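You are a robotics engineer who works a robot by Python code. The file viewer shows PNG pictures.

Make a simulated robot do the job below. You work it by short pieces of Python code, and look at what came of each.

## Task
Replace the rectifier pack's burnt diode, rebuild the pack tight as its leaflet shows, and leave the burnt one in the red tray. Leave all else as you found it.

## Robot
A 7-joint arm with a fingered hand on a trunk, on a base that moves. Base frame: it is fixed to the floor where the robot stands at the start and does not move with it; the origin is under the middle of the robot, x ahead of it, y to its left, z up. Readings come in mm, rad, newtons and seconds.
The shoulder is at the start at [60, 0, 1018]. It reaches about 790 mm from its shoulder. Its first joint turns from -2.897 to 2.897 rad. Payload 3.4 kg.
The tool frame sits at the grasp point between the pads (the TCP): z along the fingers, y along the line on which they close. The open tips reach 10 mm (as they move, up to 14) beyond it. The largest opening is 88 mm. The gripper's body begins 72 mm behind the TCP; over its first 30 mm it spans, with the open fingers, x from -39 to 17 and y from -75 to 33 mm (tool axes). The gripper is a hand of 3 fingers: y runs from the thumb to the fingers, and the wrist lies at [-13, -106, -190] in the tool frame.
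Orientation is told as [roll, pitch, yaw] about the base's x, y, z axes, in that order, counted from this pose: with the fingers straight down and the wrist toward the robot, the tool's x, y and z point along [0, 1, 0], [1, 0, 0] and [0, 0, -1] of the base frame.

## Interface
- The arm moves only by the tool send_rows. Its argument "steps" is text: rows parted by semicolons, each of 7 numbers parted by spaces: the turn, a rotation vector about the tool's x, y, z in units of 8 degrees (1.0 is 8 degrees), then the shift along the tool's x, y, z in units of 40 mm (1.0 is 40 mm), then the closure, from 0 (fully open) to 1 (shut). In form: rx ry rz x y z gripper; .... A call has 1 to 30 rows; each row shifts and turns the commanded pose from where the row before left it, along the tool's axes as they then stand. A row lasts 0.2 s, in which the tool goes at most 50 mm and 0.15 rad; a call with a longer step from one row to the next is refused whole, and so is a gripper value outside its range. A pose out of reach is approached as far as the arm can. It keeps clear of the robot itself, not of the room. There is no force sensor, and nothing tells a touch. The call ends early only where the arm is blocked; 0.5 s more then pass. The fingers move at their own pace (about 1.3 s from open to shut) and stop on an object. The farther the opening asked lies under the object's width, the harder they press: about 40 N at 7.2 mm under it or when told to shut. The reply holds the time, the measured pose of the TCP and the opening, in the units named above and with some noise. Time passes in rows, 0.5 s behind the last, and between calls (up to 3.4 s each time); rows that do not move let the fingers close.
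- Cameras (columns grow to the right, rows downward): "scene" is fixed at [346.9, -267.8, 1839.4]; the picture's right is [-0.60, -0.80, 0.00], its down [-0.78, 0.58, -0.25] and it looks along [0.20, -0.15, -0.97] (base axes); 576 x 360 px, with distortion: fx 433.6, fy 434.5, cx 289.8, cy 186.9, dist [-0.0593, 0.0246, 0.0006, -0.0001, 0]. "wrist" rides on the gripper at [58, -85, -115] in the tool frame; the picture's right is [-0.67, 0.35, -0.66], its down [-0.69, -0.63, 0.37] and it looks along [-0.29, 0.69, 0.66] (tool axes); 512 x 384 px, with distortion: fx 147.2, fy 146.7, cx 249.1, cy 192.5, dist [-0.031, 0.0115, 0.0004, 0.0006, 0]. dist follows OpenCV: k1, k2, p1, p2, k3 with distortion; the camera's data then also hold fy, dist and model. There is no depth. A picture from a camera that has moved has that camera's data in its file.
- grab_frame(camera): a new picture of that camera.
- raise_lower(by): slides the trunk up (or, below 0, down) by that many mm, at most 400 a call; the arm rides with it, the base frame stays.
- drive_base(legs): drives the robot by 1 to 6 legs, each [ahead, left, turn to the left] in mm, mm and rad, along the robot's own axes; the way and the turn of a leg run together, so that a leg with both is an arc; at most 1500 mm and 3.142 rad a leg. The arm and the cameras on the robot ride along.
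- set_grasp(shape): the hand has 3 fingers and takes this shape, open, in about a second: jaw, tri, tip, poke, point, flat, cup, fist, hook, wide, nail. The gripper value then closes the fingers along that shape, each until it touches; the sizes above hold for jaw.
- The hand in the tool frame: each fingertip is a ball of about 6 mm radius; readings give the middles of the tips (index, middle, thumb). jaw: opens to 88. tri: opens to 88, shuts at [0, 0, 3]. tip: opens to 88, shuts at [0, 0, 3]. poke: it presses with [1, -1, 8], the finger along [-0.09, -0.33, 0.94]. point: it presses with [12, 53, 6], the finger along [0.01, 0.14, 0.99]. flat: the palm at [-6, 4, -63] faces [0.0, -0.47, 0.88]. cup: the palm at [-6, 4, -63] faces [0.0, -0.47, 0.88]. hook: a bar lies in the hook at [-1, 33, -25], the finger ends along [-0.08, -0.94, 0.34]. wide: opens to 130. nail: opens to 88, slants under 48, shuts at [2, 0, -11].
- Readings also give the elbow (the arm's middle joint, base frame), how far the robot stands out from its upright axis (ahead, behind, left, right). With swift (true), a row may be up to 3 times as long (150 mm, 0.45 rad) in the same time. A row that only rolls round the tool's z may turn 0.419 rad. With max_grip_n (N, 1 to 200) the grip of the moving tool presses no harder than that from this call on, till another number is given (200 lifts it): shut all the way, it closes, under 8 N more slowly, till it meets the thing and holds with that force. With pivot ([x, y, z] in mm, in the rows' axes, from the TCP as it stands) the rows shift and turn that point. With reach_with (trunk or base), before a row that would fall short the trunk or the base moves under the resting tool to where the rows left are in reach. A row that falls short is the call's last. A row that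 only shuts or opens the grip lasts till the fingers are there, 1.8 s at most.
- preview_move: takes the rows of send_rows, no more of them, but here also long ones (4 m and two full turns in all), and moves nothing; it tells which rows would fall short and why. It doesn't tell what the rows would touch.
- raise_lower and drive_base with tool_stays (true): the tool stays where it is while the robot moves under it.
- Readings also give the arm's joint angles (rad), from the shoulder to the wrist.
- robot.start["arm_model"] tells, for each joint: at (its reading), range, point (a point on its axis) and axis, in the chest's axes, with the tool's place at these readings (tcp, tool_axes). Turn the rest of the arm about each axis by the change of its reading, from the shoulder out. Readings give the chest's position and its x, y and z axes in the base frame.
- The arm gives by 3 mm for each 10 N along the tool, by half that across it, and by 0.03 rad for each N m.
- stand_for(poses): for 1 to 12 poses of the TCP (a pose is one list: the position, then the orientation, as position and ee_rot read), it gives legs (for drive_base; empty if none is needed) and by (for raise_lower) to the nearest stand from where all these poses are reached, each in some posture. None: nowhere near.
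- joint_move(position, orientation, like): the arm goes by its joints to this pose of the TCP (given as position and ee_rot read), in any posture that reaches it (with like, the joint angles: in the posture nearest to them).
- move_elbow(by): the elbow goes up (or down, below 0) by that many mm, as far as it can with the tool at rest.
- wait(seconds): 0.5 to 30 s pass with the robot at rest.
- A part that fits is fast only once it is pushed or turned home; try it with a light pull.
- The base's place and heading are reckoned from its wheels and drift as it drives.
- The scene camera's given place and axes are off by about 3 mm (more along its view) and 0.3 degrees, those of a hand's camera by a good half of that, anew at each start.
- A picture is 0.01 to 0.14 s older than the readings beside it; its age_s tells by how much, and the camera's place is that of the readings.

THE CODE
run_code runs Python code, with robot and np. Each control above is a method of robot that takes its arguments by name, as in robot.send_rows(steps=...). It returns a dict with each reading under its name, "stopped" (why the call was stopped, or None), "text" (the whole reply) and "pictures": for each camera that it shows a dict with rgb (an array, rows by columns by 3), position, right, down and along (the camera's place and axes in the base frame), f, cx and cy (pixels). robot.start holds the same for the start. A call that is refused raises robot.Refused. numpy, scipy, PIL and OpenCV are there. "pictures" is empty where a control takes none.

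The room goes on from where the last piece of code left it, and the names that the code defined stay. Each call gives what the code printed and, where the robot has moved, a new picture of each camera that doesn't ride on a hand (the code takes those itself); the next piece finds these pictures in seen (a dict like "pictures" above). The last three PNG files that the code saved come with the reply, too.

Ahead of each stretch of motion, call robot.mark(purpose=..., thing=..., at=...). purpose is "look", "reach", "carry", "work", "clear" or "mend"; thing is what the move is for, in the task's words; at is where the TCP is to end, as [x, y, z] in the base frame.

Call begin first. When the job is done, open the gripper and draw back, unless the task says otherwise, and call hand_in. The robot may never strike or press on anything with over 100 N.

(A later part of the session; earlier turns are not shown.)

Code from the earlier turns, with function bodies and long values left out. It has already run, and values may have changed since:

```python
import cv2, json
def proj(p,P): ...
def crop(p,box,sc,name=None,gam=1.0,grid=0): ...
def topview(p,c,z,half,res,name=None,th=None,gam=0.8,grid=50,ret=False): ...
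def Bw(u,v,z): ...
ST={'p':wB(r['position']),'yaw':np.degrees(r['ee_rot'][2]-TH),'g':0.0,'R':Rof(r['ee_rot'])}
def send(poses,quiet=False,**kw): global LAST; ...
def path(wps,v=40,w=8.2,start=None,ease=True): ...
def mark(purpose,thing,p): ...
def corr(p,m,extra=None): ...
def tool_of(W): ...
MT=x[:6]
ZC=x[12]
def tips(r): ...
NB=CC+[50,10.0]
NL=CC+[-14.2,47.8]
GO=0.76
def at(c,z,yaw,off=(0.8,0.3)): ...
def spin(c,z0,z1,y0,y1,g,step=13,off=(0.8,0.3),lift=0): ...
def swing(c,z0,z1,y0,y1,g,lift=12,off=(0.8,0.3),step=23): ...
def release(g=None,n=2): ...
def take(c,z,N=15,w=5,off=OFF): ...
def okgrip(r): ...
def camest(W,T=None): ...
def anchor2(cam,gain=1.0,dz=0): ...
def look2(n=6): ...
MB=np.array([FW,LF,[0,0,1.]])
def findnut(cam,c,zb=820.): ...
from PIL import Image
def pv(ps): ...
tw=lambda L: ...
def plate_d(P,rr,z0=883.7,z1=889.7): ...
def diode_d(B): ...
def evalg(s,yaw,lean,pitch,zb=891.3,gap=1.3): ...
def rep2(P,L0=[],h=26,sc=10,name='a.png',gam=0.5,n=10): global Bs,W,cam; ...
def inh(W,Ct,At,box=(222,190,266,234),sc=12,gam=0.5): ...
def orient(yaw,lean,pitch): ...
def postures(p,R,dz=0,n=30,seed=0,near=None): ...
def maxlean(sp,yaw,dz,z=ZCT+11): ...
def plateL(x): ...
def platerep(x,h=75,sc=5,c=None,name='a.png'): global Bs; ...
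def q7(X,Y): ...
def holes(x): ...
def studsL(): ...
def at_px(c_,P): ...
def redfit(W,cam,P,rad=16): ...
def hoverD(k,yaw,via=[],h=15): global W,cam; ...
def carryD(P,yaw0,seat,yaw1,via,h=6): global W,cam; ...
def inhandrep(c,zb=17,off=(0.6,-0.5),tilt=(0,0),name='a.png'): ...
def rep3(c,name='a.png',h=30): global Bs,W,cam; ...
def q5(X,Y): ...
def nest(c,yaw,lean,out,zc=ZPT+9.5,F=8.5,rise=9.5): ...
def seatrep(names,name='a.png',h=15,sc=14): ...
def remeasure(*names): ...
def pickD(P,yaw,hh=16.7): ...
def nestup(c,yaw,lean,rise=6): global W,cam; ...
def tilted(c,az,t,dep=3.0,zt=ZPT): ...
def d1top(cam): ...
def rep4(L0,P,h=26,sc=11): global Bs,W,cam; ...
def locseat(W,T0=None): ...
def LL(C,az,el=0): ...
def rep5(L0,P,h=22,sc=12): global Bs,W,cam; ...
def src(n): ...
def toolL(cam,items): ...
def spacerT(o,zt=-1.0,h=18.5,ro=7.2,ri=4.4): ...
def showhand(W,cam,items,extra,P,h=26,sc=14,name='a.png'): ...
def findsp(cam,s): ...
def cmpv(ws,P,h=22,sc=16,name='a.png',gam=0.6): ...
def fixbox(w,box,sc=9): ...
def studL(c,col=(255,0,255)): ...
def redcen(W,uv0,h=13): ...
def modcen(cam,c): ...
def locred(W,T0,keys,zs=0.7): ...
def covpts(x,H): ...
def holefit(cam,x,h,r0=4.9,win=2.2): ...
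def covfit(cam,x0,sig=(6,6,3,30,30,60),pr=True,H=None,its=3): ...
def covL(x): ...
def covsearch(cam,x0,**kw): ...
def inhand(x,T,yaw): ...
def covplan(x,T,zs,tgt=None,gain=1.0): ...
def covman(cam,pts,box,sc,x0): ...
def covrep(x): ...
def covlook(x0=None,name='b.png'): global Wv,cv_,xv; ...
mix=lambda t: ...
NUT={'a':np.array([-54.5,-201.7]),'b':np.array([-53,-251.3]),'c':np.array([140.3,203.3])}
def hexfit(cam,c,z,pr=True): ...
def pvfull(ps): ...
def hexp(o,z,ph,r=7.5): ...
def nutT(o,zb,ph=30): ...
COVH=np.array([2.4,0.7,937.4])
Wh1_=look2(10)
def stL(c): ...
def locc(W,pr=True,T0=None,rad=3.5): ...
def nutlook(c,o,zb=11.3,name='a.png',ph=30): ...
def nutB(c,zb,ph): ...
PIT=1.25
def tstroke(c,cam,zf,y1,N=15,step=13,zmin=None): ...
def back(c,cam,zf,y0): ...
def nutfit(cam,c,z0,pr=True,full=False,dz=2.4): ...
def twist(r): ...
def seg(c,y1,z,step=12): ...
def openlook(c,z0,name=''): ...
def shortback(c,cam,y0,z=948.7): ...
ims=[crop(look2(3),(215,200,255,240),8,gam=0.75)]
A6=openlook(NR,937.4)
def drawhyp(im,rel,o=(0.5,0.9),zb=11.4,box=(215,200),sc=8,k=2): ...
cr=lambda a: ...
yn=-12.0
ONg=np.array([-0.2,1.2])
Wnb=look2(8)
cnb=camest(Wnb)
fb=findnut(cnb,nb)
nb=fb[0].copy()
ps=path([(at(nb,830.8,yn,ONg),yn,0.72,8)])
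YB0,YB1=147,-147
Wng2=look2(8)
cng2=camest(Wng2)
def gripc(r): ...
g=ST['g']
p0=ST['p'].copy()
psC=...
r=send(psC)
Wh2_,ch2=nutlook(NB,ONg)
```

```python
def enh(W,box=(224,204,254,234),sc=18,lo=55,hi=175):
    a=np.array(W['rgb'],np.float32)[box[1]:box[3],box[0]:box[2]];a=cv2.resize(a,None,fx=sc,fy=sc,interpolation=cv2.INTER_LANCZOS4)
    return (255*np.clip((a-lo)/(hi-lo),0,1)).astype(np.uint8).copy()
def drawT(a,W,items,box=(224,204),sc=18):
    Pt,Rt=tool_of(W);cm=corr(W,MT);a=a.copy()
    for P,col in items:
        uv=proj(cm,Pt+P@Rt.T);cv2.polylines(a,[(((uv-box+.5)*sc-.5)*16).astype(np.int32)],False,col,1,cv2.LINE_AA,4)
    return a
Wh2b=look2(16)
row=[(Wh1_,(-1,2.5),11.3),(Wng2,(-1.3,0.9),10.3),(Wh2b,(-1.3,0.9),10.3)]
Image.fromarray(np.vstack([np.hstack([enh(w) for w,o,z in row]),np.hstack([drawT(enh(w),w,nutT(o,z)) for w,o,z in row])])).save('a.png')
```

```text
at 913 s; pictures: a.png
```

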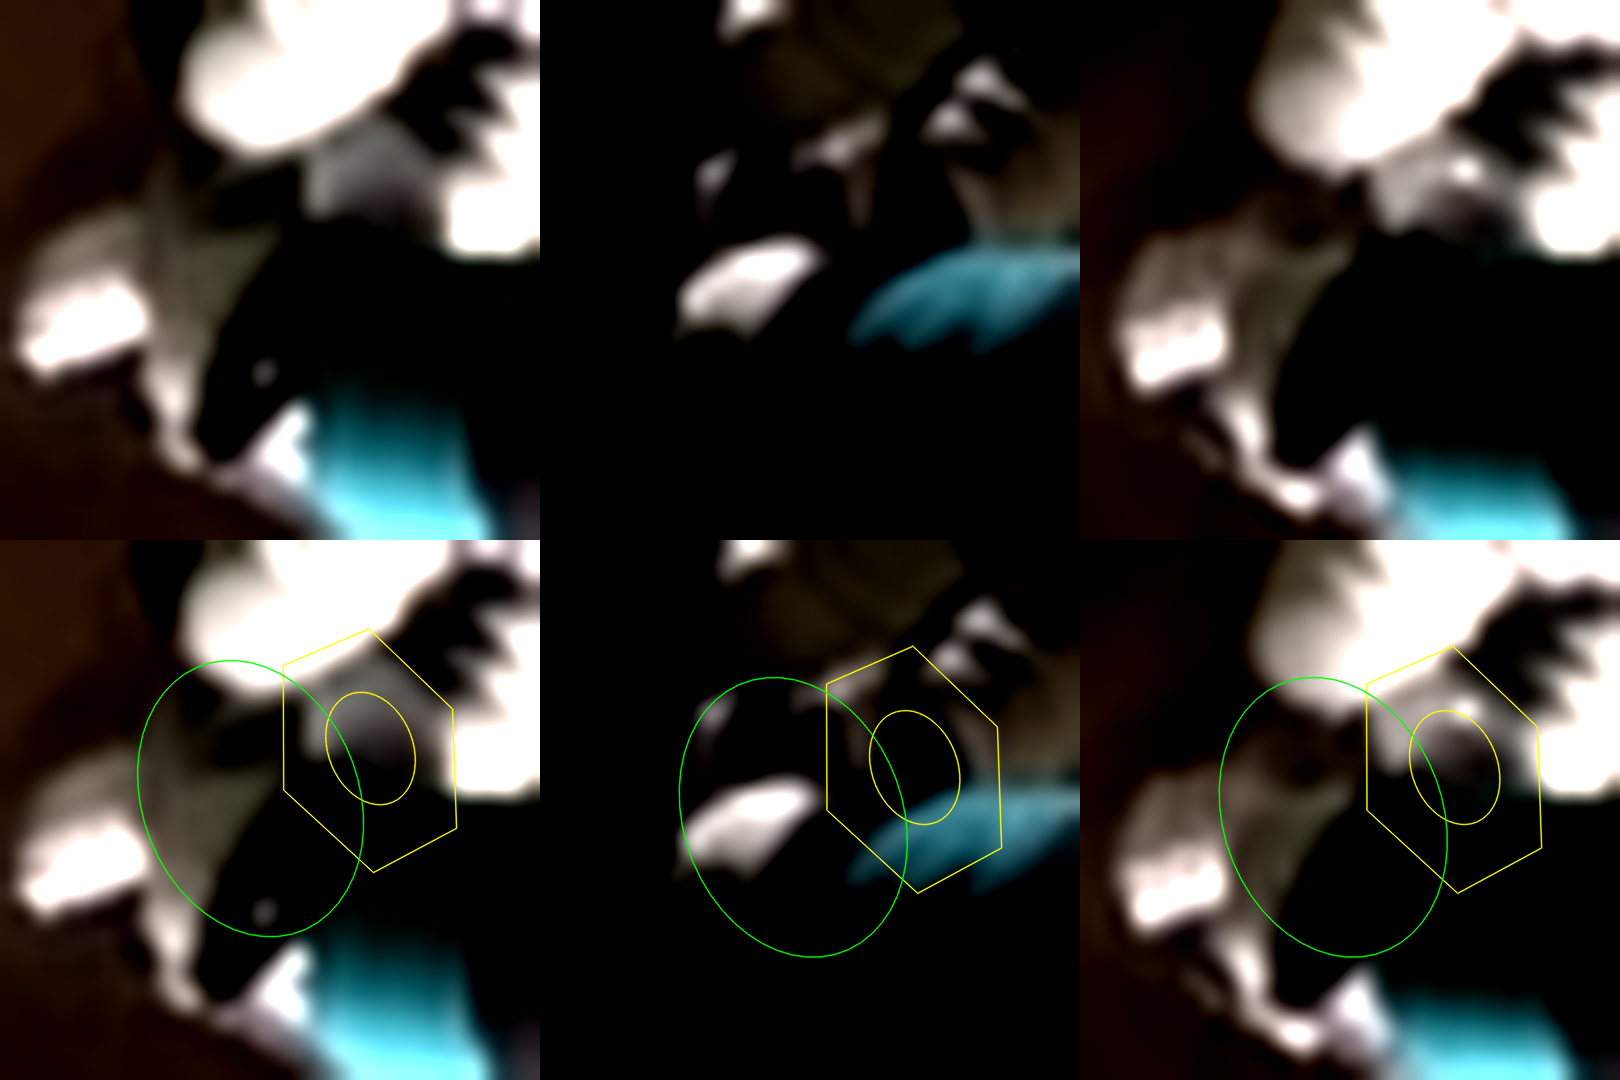

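```python
ONb=np.array([-1.5,0.9]);anchor2(ch2,1.0,0.6);g=ST['g']
r=send([(at(NB,z,YB0,ONb),YB0,g) for z in(959.5,957,955,953.3,952)]);tips(r);print(gripc(r))
Wt_,ct_=nutlook(NB,ONb,10.3)
Image.fromarray(np.hstack([enh(Wt_,lo=25,hi=150),drawT(enh(Wt_,lo=25,hi=150),Wt_,nutT(ONb,10.3))])).save('b.png')
```

```text
t 914.5 TCP [ 52.44   7.08 953.1 ] cmd [ 51.95   8.91 952.  ] yaw 146.6 cmd 147.0 tilt [-0.003, 0.001] w 7.6 q [0.503, 1.075, 1.07, 0.864, -0.38, 1.983, -2.22] trunk [-490.0, 100.0] 
  tips [[6.6, 7.9, 3.5], [-7.0, 11.0, 3.2], [0.2, -9.3, 1.7]] gap 18.8
[-2.05  1.33]
  locc [ 51.12   7.83 952.99] vs cmd [-0.8 -1.1  1. ] vs est [-1.6  1.  -0.6] rot [-0.3  1.9 -1.7] holes 9 score 45
   stud in tool [-2.9  0.8 15.6]
at 914 s; pictures: scene, a.png, b.png
```

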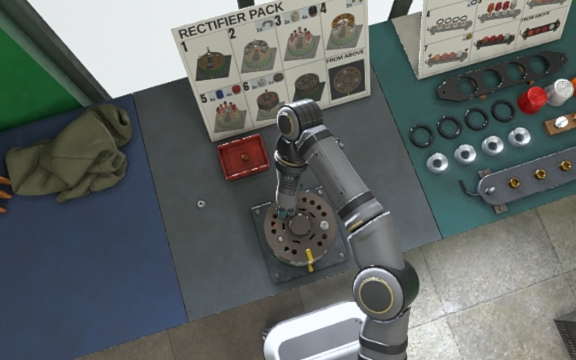

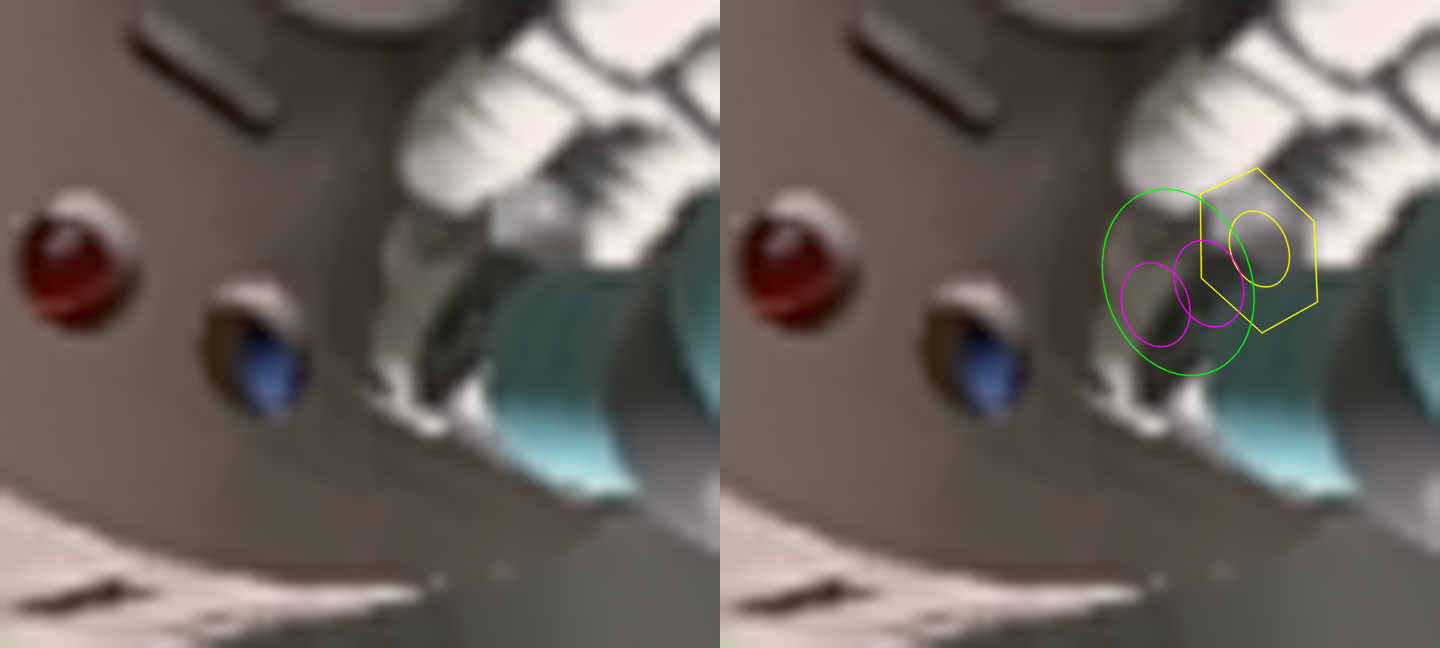

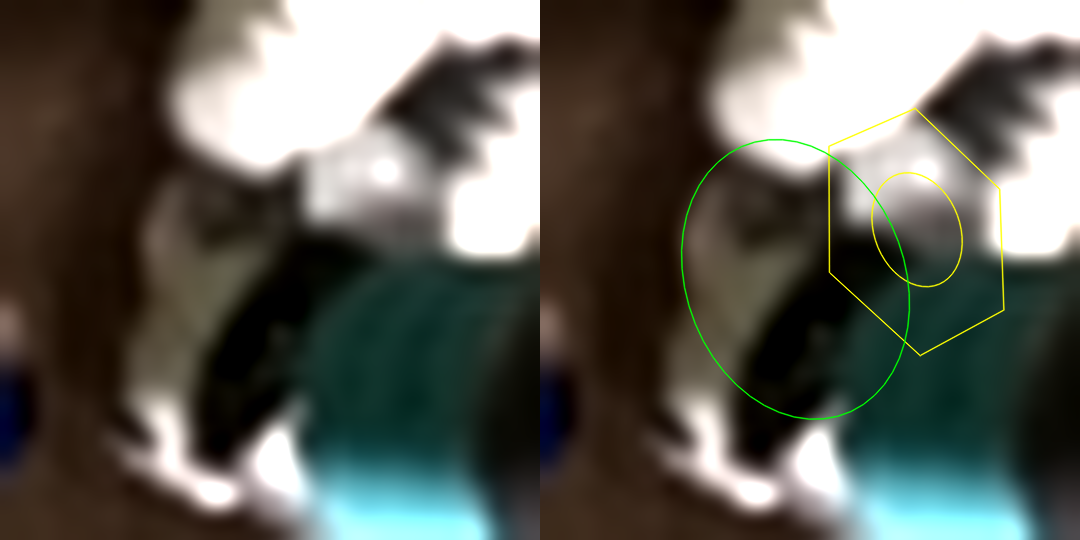

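```python
ONb=np.array([-1.2,0.9]);anchor2(ct_,0.7,-0.7)
mark('work','nut',at(NB,950.8,YB1,ONb))
ps=spin(NB,952,950.6,YB0,YB1,g,step=13,off=ONb)
print(len(ps),pv(ps));assert pv(ps).startswith('every')
r=send(ps);tips(r);print('short' in r['text'],r["joints allow a turn about the tool's z of"])
Wt2_,ct2_=nutlook(NB,ONb,10.3,name='b.png')
assert okgrip(r) and ct2_['true'][2]<952.6
release(GO);A=openlook(NB,941.2);Image.fromarray(A[4]).save('a.png')
```

```text
24 every row is in reach
t 919.6 TCP [ 55.26   9.33 951.2 ] cmd [ 53.42  10.14 950.6 ] yaw -147.1 cmd -147.0 tilt [-0.001, -0.009] w 8.7 q [-0.033, 0.843, 0.22, 0.93, -0.4, 1.995, 2.759] trunk [-490.0, 100.0] 
  tips [[6.4, 5.6, 1.9], [-7.9, 9.8, 2.8], [0.1, -5.8, 0.4]] gap 13.5
False [0.0, -2.269]
  locc [ 52.67   9.08 950.65] vs cmd [-0.8 -1.1  0. ] vs est [-2.5 -0.3 -0.5] rot [-1.5 -1.1 -0.6] holes 9 score 45
   stud in tool [-1.7 -0.3 13.3]
  locc [ 53.62   9.68 951.57] vs cmd [ 0.2 -0.5  1. ] vs est [-1.3  0.2 -1. ] rot [-4.1  1.  -7.6] holes 6 score 46
   nut foot +2.8 side -1.2 flats 42 (1.25)
at 921 s; pictures: scene, b.png, a.png
```

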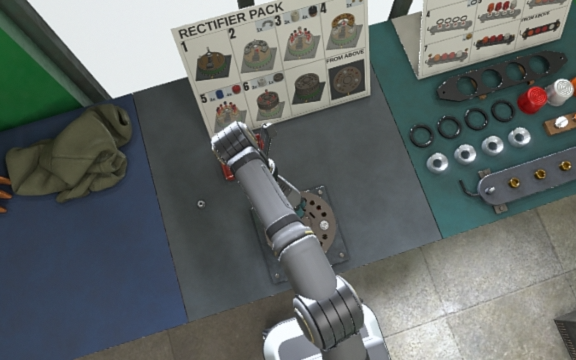

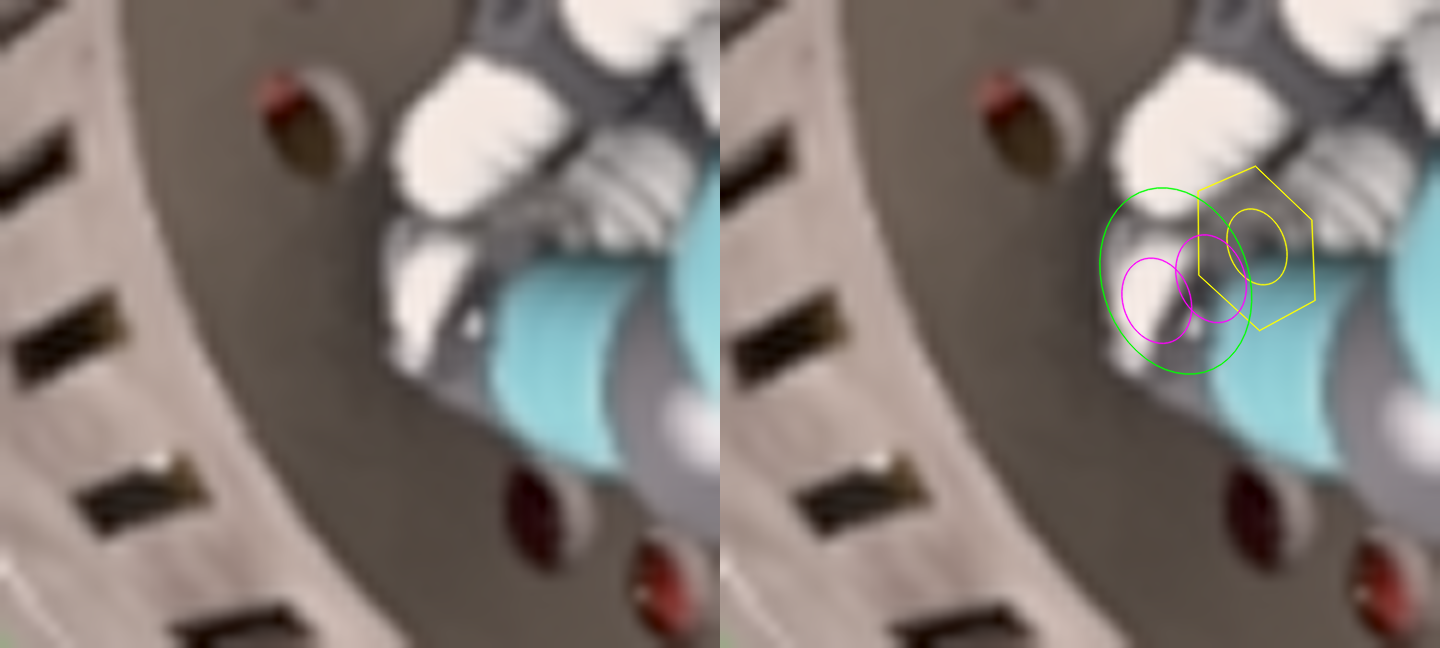

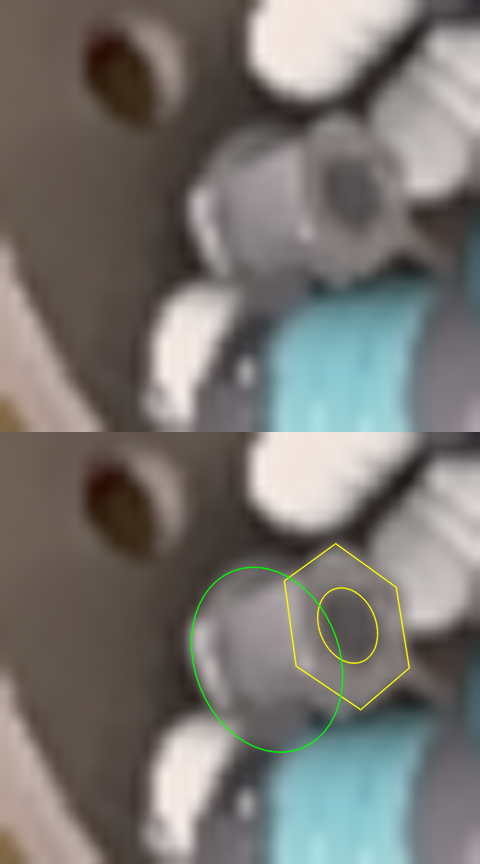

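```python
ON=np.array([0.0,0.7]);YB1=-146
ims=[];zf=941.0;cam_=A[1];hs=[]
for i in range(3):
    B=back(NB,cam_,zf,YB0);ims.append(B[4]);hs.append(B[2])
    A=tstroke(NB,B[1],zf,YB1);zf-=PIT*(YB0-YB1)/360;cam_=A[1];hs.append(A[2])
    if abs(A[2]-zf)>1.8: print('unexpected height');break
ims.append(A[4]);print(np.round(np.array(hs)-COVH[2],1),zf-COVH[2])
Image.fromarray(np.hstack(ims)[:,:]).resize((1600,720)).save('a.png')
```

```text
locc [ 53.76  10.03 951.95] vs cmd [ 1.2 -0.3 -0.3] vs est [-1.5 -0.1  0. ] rot [-0.8  2.3 -6.8] holes 9 score 49
   nut foot +2.0 side -0.6 flats 40 (1.22)
  tips [[7.3, 6.5, 2.9], [-8.1, 9.2, 3.1], [1.3, -10.0, 2.4]] gap 17.9
t 931.8 TCP [ 54.8   10.33 950.  ] cmd [ 52.59  11.05 951.18] yaw -146.1 cmd -146.0 tilt [-0.001, -0.002] w 6.8 q [-0.084, 0.82, 0.126, 0.955, -0.347, 1.969, 2.721] trunk [-490.0, 100.0] 
  tips [[8.4, 7.9, 4.1], [-7.4, 10.1, 4.1], [-0.3, -11.4, 1.8]] gap 20.4
  locc [ 52.42  11.28 952.91] vs cmd [-0.2  0.2  1.7] vs est [-1.4  0.3 -1.4] rot [-2.6  0.3 -4.9] holes 5 score 48
   nut foot +1.6 side -1.2 flats 4 (1.23)
  locc [ 53.45  11.13 948.97] vs cmd [ 0.9  0.9 -2.2] vs est [-0.   0.2 -0.1] rot [-1.6  2.7 -6.9] holes 9 score 47
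   nut foot +1.0 side -0.3 flats 2 (1.17)
  tips [[7.6, 9.3, 2.8], [-6.8, 9.5, 3.2], [-0.1, -10.3, 1.7]] gap 19.7
t 944.1 TCP [ 52.21  10.18 952.1 ] cmd [ 52.59  11.05 950.17] yaw -146.0 cmd -146.0 tilt [0.001, -0.004] w 6.8 q [-0.126, 0.812, 0.045, 0.965, -0.305, 1.957, 2.693] trunk [-490.0, 100.0] 
  tips [[8.8, 7.7, 4.0], [-7.9, 7.9, 2.9], [-0.5, -11.1, 1.5]] gap 18.9
  locc [ 51.44  10.6  953.42] vs cmd [-1.2 -0.4  3.3] vs est [-0.9  1.   0.1] rot [-0.6 -0.8  0.4] holes 5 score 45
   nut foot +1.4 side -0.9 flats 8 (1.23)
  locc [ 53.52   9.96 949.2 ] vs cmd [ 0.9 -0.3 -1. ] vs est [-0.7 -0.   0. ] rot [-0.3  3.9 -8.2] holes 9 score 50
   nut foot +0.4 side -0.3 flats 9 (1.23)
  tips [[7.4, 8.9, 3.1], [-6.4, 8.9, 3.2], [0.1, -10.0, 3.2]] gap 18.9
t 956.9 TCP [ 52.51  11.76 950.5 ] cmd [ 52.59  11.05 949.15] yaw -146.2 cmd -146.0 tilt [0.0, -0.001] w 6.3 q [-0.178, 0.81, -0.056, 0.974, -0.244, 1.941, 2.669] trunk [-490.0, 100.0] 
  tips [[6.9, 9.1, 3.9], [-8.1, 6.1, 2.0], [0.1, -10.0, 3.2]] gap 17.6
  locc [ 51.45  11.16 953.29] vs cmd [-1.1  0.1  4.1] vs est [-0.2  0.7 -0.2] rot [-2.2 -0.7 -5.5] holes 5 score 50
   nut foot +0.1 side -0.9 flats 30 (1.20)
[2.  1.6 1.  1.4 0.4 0.1] 0.5479166666667652
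at 958 s; pictures: scene, a.png
```

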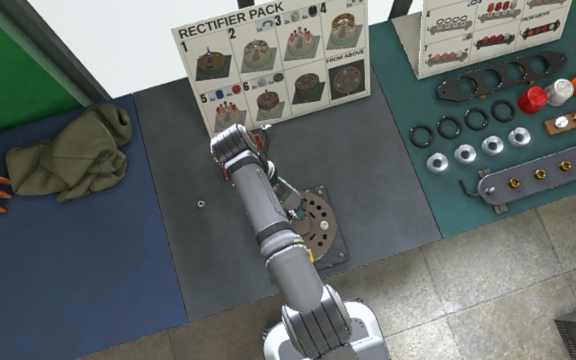

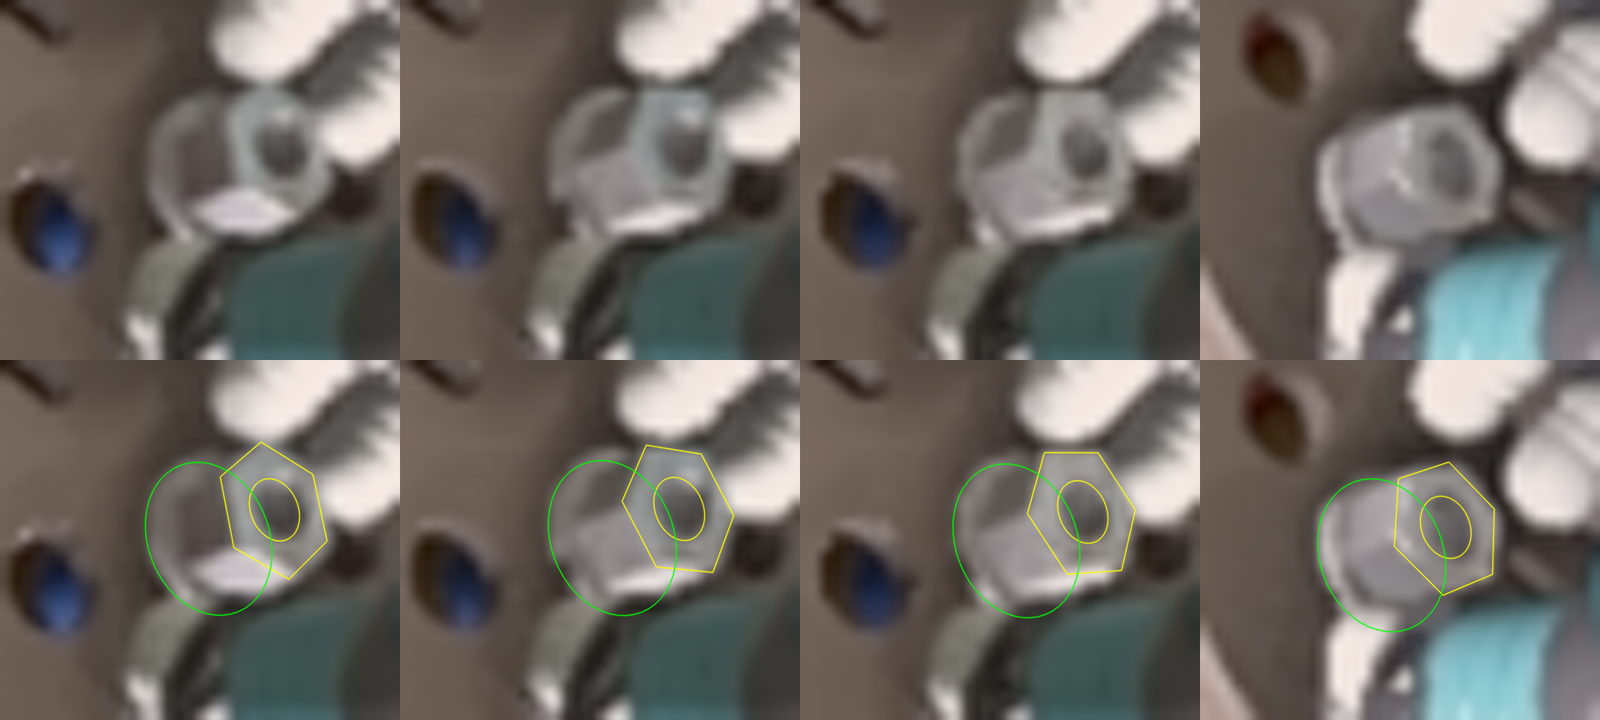

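```python
mark('work','nut',at(NB,948.6,-146,ON))
anchor2(A[1],0.8);ps=swing(NB,ST['p'][2],949.0,ST['yaw'],-30,GO,lift=8,off=ON);assert pv(ps).startswith('every');send(ps,quiet=True)
B=openlook(NB,937.8);anchor2(B[1],0.8)
r=take(NB,948.8,N=20,w=5,off=ON);print(twist(r));ims=[crop(look2(3),(215,200,255,240),8,gam=0.75)];ys=[-30]
for y1 in(-60,-116):
    r,im=seg(NB,y1,948.5);ims.append(im);ys.append(y1)
    if not okgrip(r): break
def hyp(ims,ys,ph,name='a.png'):
    Image.fromarray(np.vstack([np.hstack([cr(drawhyp(i,None)) for i in ims]),np.hstack([cr(drawhyp(i,ph-y,o=ON)) for i,y in zip(ims,ys)])])).save(name)
hyp(ims,ys,B[3]);Image.fromarray(B[4]).save('b.png')
```

```text
locc [ 52.42  10.6  948.34] vs cmd [ 1.  -0.4 -0.7] vs est [-0.6 -0.1 -0.1] rot [ -3.7  -3.3 -11.2] holes 10 score 57
   nut foot +2.6 side -0.3 flats 25 (1.29)
  tips [[7.9, 5.3, 2.2], [-8.5, 8.3, 2.1], [2.4, -4.6, -0.4]] gap 11.4
-13.324531261890785
  yaw -60 twist -13 [[6.4, 5.1, 2.8], [-7.2, 6.7, 2.5], [2.2, -5.4, 0.7]] yaw err -0.4
at 963 s; pictures: scene, a.png, b.png
```

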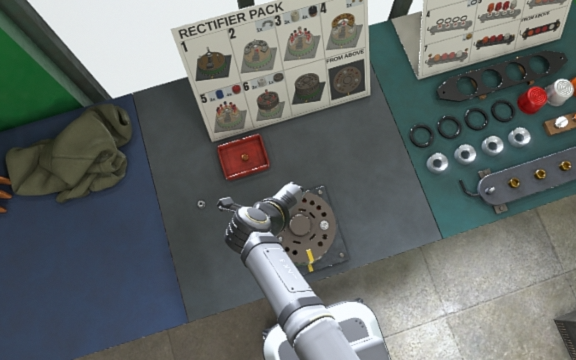

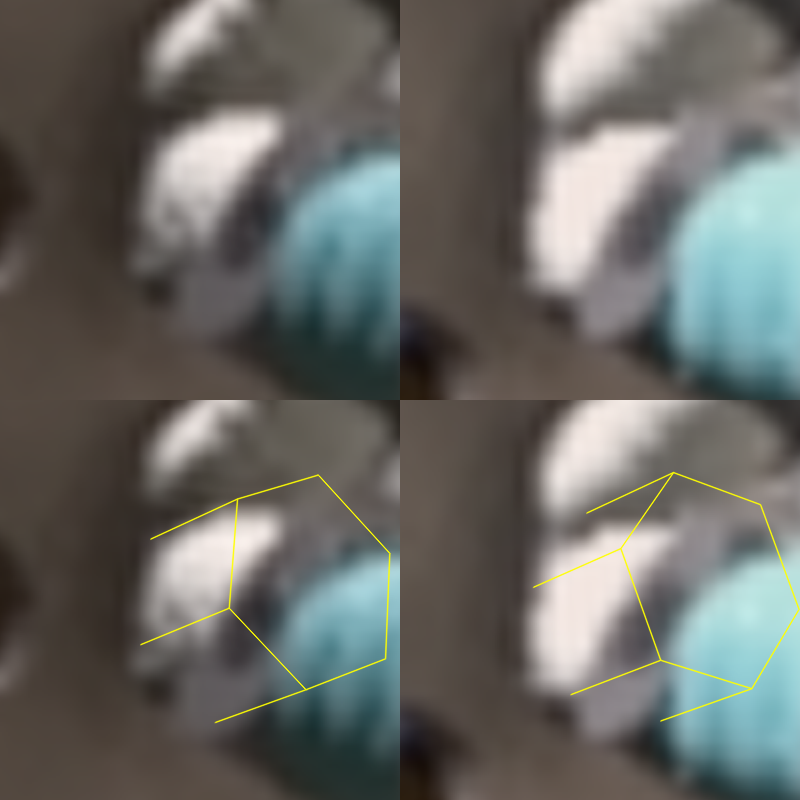

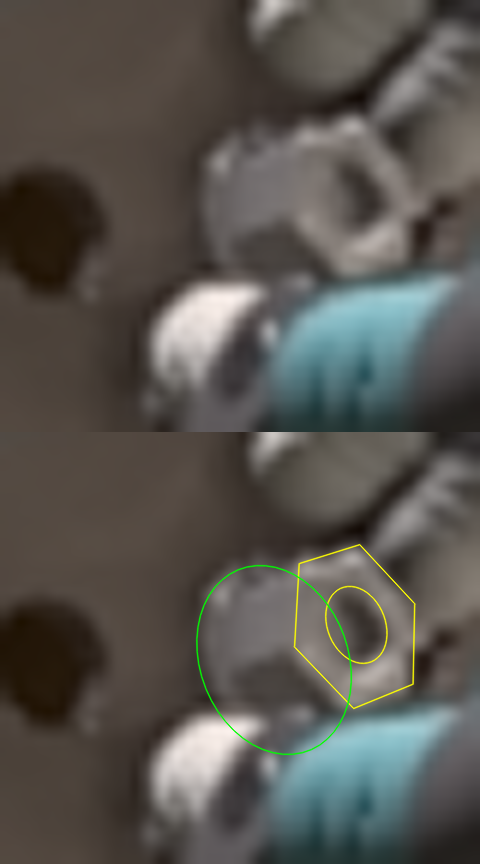

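```python
release(GO)
NBc=NB+[0.75,-0.85]
A=openlook(NBc,938.4)
Rb=MB@ST['R'];print('nut in tool',Rb.T@(np.r_[NBc,ZC]-A[1]['true']))
Image.fromarray(A[4]).save('a.png')
```

```text
locc [ 51.6   11.4  948.75] vs cmd [-0.1  0.1  0.3] vs est [ 0.2  0.7 -0.2] rot [ -1.6  -0.2 -13.5] holes 8 score 54
   nut foot +0.8 side -0.3 flats 2 (1.41)
nut in tool [ 0.21  1.96 11.41]
at 965 s; pictures: scene, a.png
```

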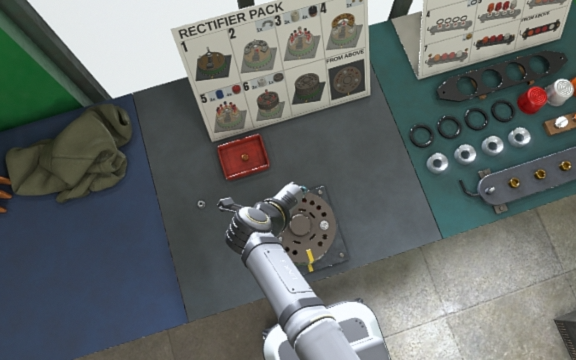

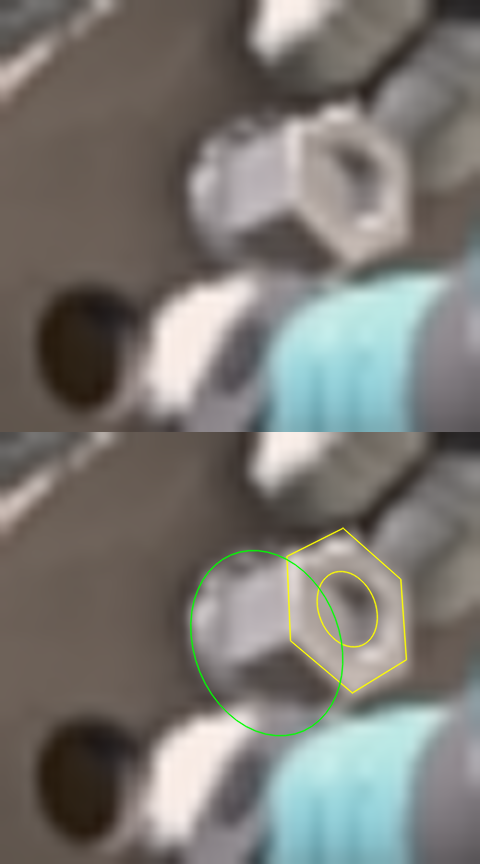

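```python
zf=938.3
B=back(NBc,A[1],zf,YB0)
A=tstroke(NBc,B[1],zf-0.4,YB1,N=16)
Image.fromarray(np.hstack([B[4],A[4]])).save('a.png');crop(A[5],(215,200,255,240),12,'b.png',gam=0.75);
```

```text
locc [ 52.62  10.32 948.45] vs cmd [-0.7  0.9 -1. ] vs est [-0.2  1.   0. ] rot [-0.8  0.6 -6.7] holes 9 score 51
   nut foot +1.3 side -0.6 flats 53 (1.12)
  tips [[8.0, 7.3, 3.1], [-7.4, 10.3, 2.1], [-0.2, -8.6, 2.3]] gap 17.4
t 974.5 TCP [ 53.41  10.38 948.6 ] cmd [ 53.34  10.2  948.6 ] yaw -145.9 cmd -146.0 tilt [0.003, -0.003] w 3.1 q [-0.199, 0.819, -0.094, 0.965, -0.229, 1.939, 2.649] trunk [-490.0, 100.0] 
  tips [[7.7, 7.2, 4.6], [-8.4, 9.0, 2.4], [-0.6, -10.0, 3.5]] gap 18.1
  locc [ 52.03  10.32 951.66] vs cmd [-1.3  0.1  3.1] vs est [-1.2  1.  -1. ] rot [-1.8 -0.2 -3.5] holes 6 score 48
   nut foot +-0.4 side 0.0 flats 9 (1.16)
at 977 s; pictures: scene, a.png, b.png
```

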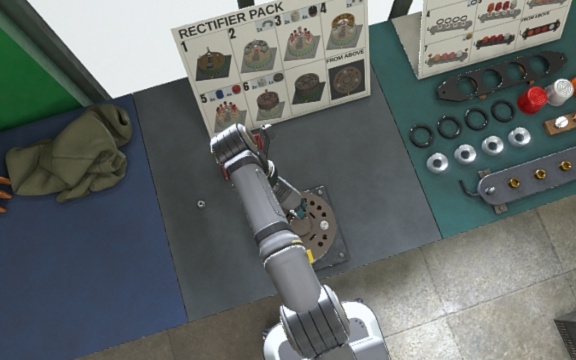

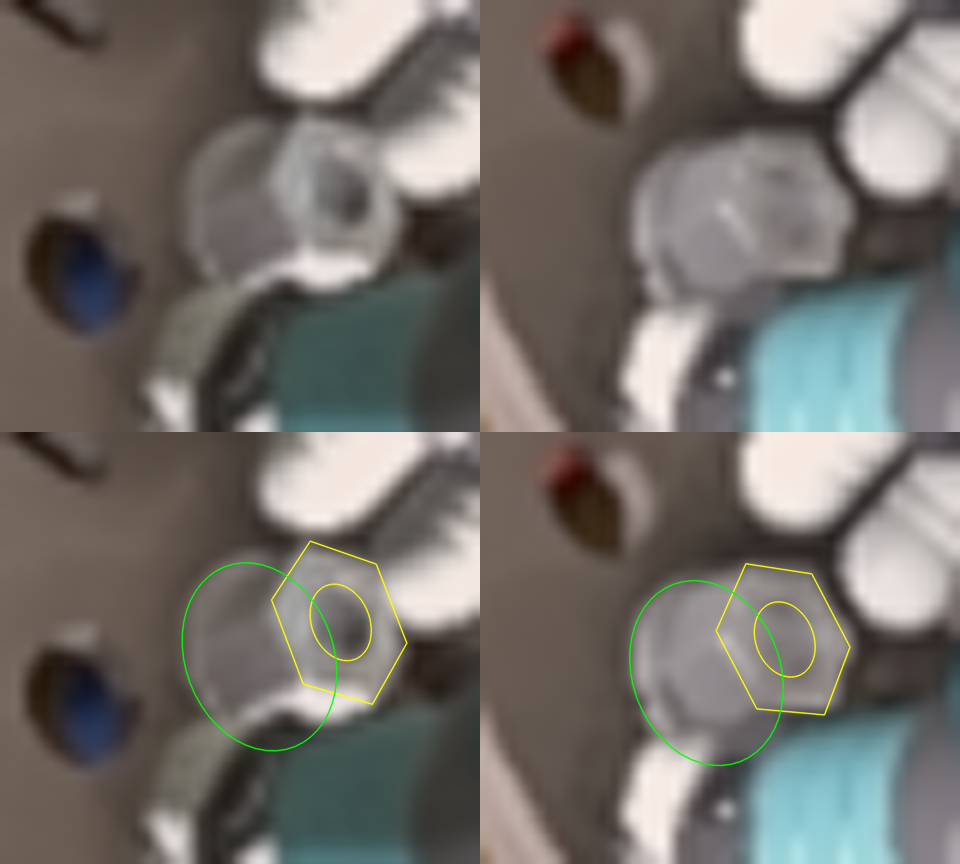

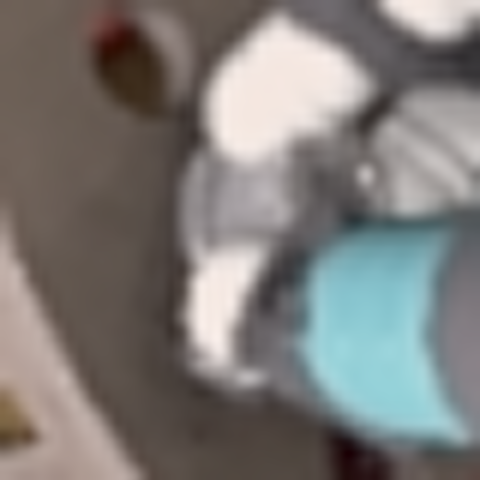

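```python
mark('work','nut',at(NBc,949.3,-141,ON))
anchor2(A[1],0.5);ps=swing(NBc,ST['p'][2],949.6,ST['yaw'],-51,GO,lift=6,off=ON);assert pv(ps).startswith('every');send(ps,quiet=True)
B=openlook(NBc,937.6);anchor2(B[1],0.9)
r=take(NBc,949.5,N=20,w=5,off=ON);print(twist(r));ims=[crop(look2(3),(215,200,255,240),8,gam=0.75)];ys=[-51]
for y1 in(-81,-111,-141):
    if not okgrip(r): break
    r,im=seg(NBc,y1,949.0,step=10);ims.append(im);ys.append(y1)
hyp(ims,ys,B[3]);Image.fromarray(B[4]).save('b.png')
```

```text
locc [ 53.85  11.12 948.91] vs cmd [ 1.5  0.8 -0.7] vs est [0.1 0.5 0. ] rot [-2.  -0.7 -5.1] holes 9 score 51
   nut foot +-0.2 side -0.9 flats 17 (1.27)
  tips [[6.3, 6.9, 2.0], [-8.1, 9.4, 2.7], [1.5, -8.1, 2.0]] gap 16.2
-8.40141051776139
  yaw -81 twist 1 [[6.8, 7.5, 2.7], [-8.3, 9.1, 4.6], [-1.1, -7.4, 1.8]] yaw err -0.2
  yaw -111 twist 1 [[8.1, 7.9, 2.9], [-8.1, 6.9, 3.1], [-0.2, -8.3, 1.6]] yaw err -0.1
  yaw -141 twist 3 [[8.1, 7.9, 2.9], [-6.9, 6.5, 3.3], [-0.2, -8.3, 1.6]] yaw err 0.2
at 987 s; pictures: scene, a.png, b.png
```

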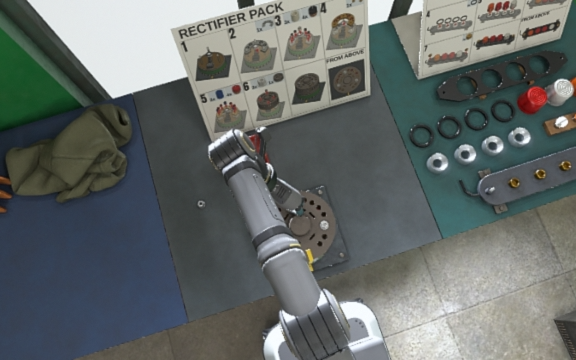

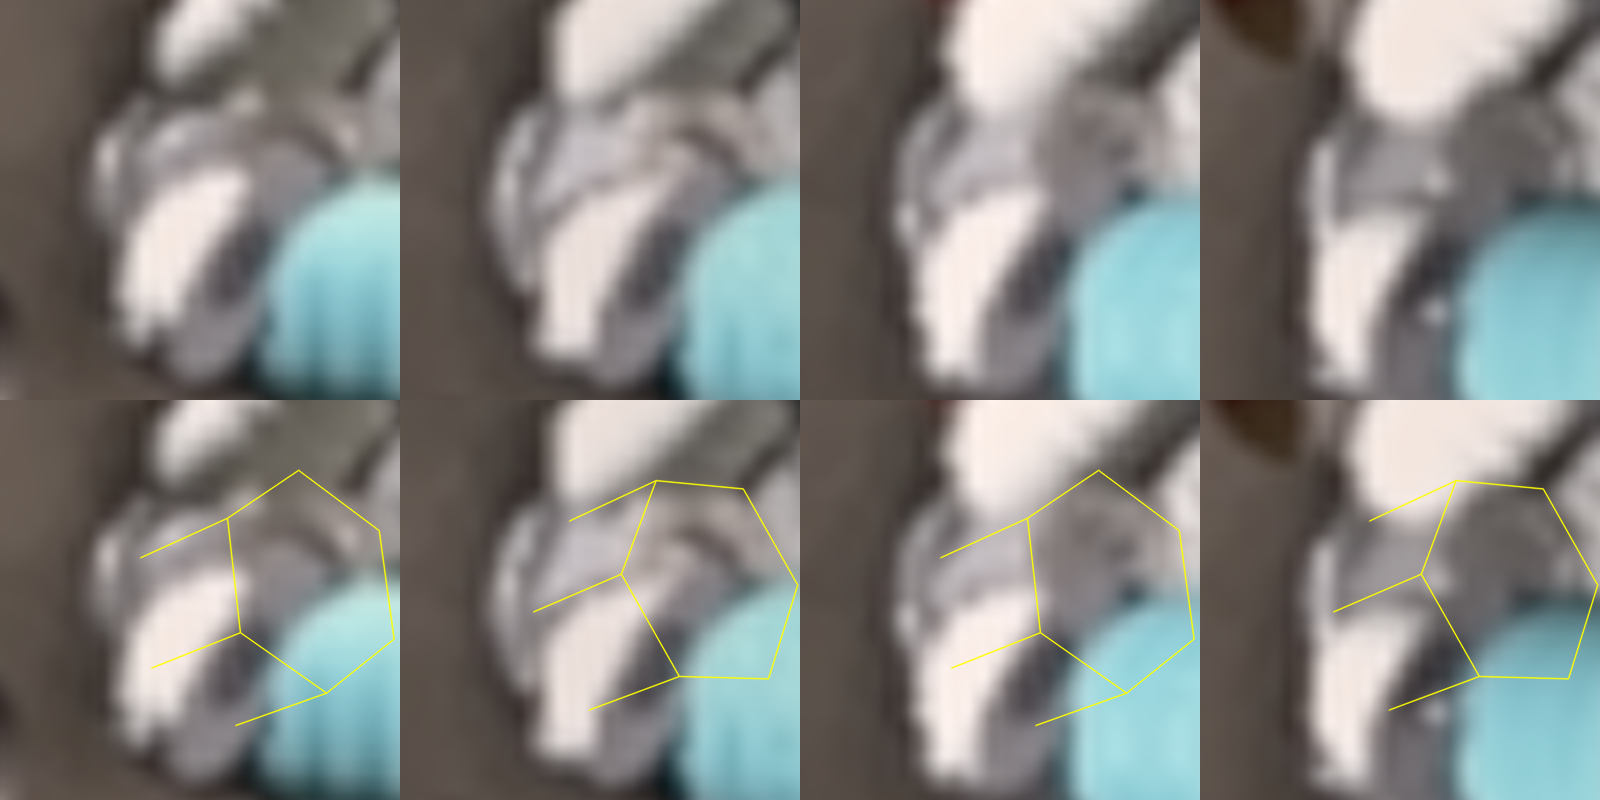

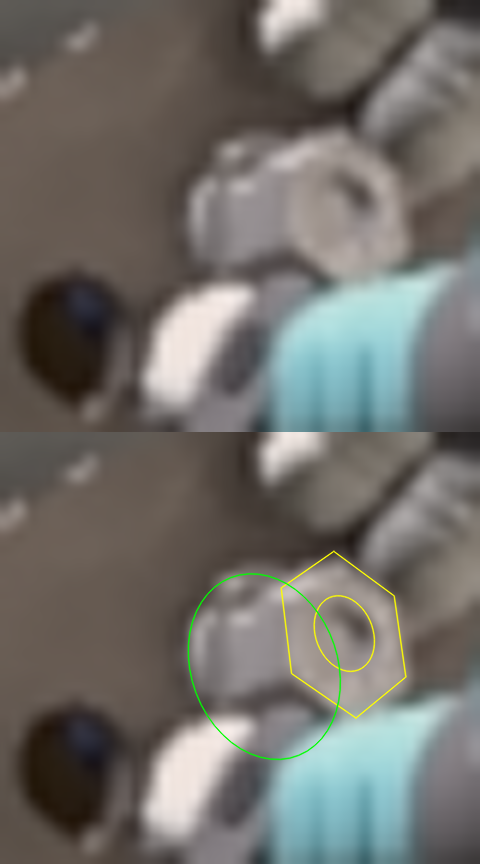

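```python
release(GO);A=openlook(NBc,937.4)
y0=((A[3]-38+21+30)%60-30)-21;print('y0',y0)
anchor2(A[1],0.5);ps=swing(NBc,ST['p'][2],949.6,ST['yaw'],y0,GO,lift=6,off=ON);assert pv(ps).startswith('every');send(ps,quiet=True)
B=openlook(NBc,937.4);anchor2(B[1],0.9)
r=take(NBc,949.5,N=22,w=5,off=ON);print(twist(r));ims=[crop(look2(3),(215,200,255,240),8,gam=0.75)];ys=[y0]
for y1 in(y0-60,y0-90):
    if not okgrip(r): break
    r,im=seg(NBc,y1,949.0,step=11);ims.append(im);ys.append(y1)
hyp(ims,ys,(A[3]+B[3])/2)
release(GO);A2=openlook(NBc,937.4)
Image.fromarray(np.hstack([A[4],B[4],A2[4]])).save('b.png')
```

```text
locc [ 53.86   8.84 948.25] vs cmd [ 0.6 -1.4 -0.8] vs est [-0.2  1.5 -0.2] rot [-0.3 -3.2  0.4] holes 8 score 45
   nut foot +0.2 side -0.3 flats 8 (1.16)
y0 -30
  locc [ 51.52  10.18 948.37] vs cmd [-0.6  0.  -1.2] vs est [-0.1 -0.1 -0.2] rot [-3.4 -5.1 -3.8] holes 10 score 57
   nut foot +0.4 side -0.6 flats 17 (1.27)
  tips [[8.1, 9.3, 3.0], [-6.8, 8.7, 1.8], [-0.7, -9.5, 0.2]] gap 18.5
4.173645563429199
  yaw -90 twist 19 [[8.5, 9.1, 3.5], [-8.0, 6.8, 2.6], [-4.7, -6.6, 0.6]] yaw err 0.1
  yaw -120 twist -68 [[6.5, 6.9, 1.7], [-8.0, 6.8, 2.6], [9.2, 2.9, -2.6]] yaw err -0.3
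  locc [ 52.32  10.59 948.48] vs cmd [-0.8  0.2 -0.5] vs est [-1.3  0.7  0.1] rot [ 1.1  2.  -4.4] holes 9 score 37
   nut foot +0.2 side 0.0 flats 1 (1.44)
at 997 s; pictures: scene, a.png, b.png
```

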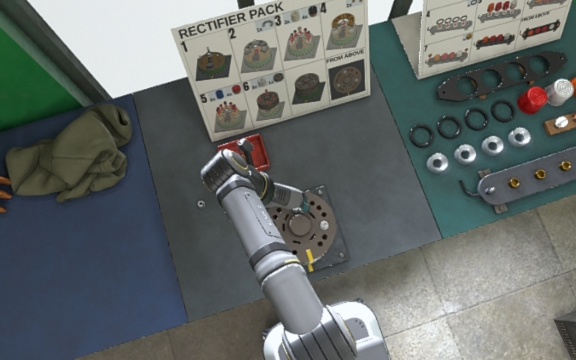

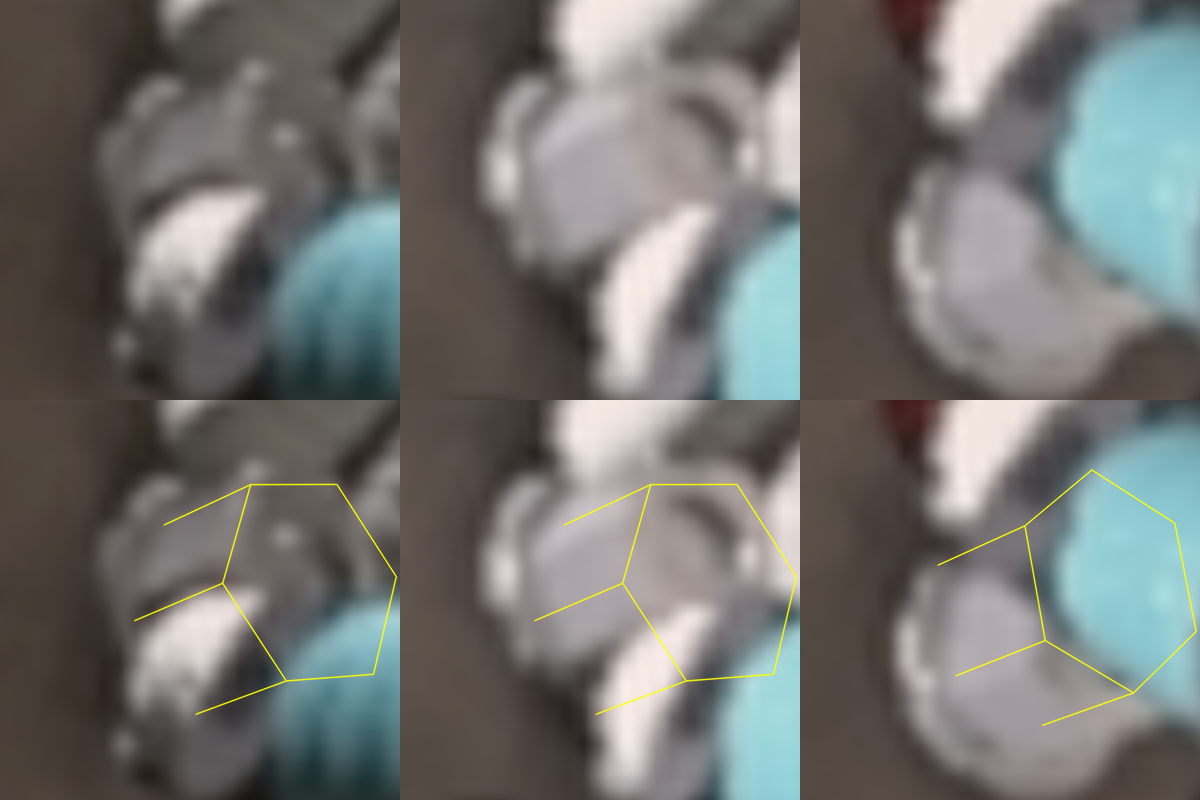

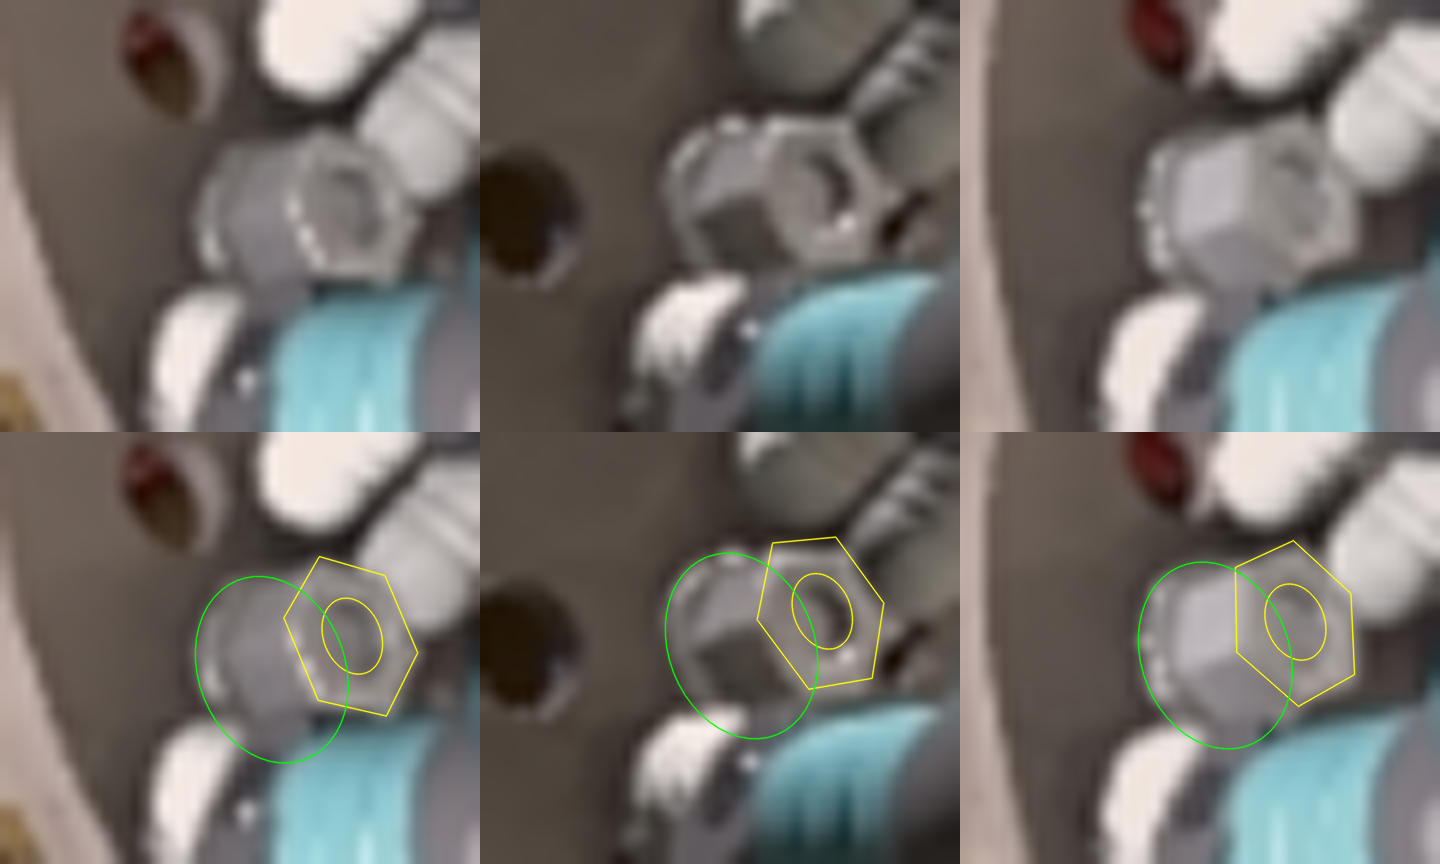

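```python
anchor2(A2[1],0.7);p0=ST['p'].copy();nc=NUT['c'];y=ST['yaw'];yn=5.0
mark('clear','nut',p0+[0,0,27])
r=send([(p0+[0,0,6],y,GO),(p0+[0,0,17],y+2,GO),(p0+[2,3,27],y+8,GO)],quiet=True)
mark('reach','nut',at(nc,831.0,yn,ONg))
ps=path([(np.r_[85,90,972],-70,0.72),(np.r_[130,185,915],-20,0.72),(at(nc,880,yn-3,ONg),yn-3,0.72),(at(nc,860,yn,ONg),yn,0.72,20)],v=40,w=8.3)
print(len(ps),pvfull(ps));assert pv(ps).startswith('every')
r=send(ps,max_grip_n=12);assert 'short' not in r['text']
Wnc=look2(8);cnc=camest(Wnc);print(Wnc['est'],Wnc['cmd'])
fc=findnut(cnc,nc);print(fc,nutfit(cnc,nc,820,full=True))
topview(cnc,Bw(*nc,0),831.4,20,0.06,name='a.png',grid=5);
for y0,y1 in((160,-140),(165,-145),(170,-140),(175,-135),(150,-150)):
    ps=[(np.r_[nc,831],yn,GO),(np.r_[nc,900],yn+20,GO),(np.r_[90,150,975],70,GO),(np.r_[20,80,985],120,GO)]+[(np.r_[NL,965],y0,GO)]+[(np.r_[NL,950],y,GO) for y in np.linspace(y0,y1,11)]+[(np.r_[NL,960],y,GO) for y in np.linspace(y1,y0,11)]
    print(y0,y1,pv(ps))
```

```text
16 every row is in reach
fingertips at the last pose, as now bent (base frame): [[673.0, -227.0, 857.0], [670.0, -243.0, 856.0], [638.0, -226.0, 858.0]]
t 1001.9 TCP [138.84 201.89 861.2 ] cmd [139.09 203.39 860.  ] yaw 4.9 cmd 5.0 tilt [-0.001, 0.005] w 22.8 q [-0.178, 0.67, 0.3, 1.543, -0.88, 0.463, 0.988] trunk [-490.0, 100.0] 
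[139.08 202.22 861.3 ] [139.09 203.39 860.  ]
   nut foot +-115.4 side 0.9 flats 2 (1.14)
(array([140.26, 201.38]), np.float64(3.0490161312706965), np.float64(0.10783730321818341), 29) (np.float64(822.000000000001), 2, array([139.89, 202.5 ]))
160 -140 every row is in reach
165 -145 every row is in reach
170 -140 every row is in reach
175 -135 every row is in reach
150 -150 every row is in reach
at 1002 s; pictures: scene, a.png
```

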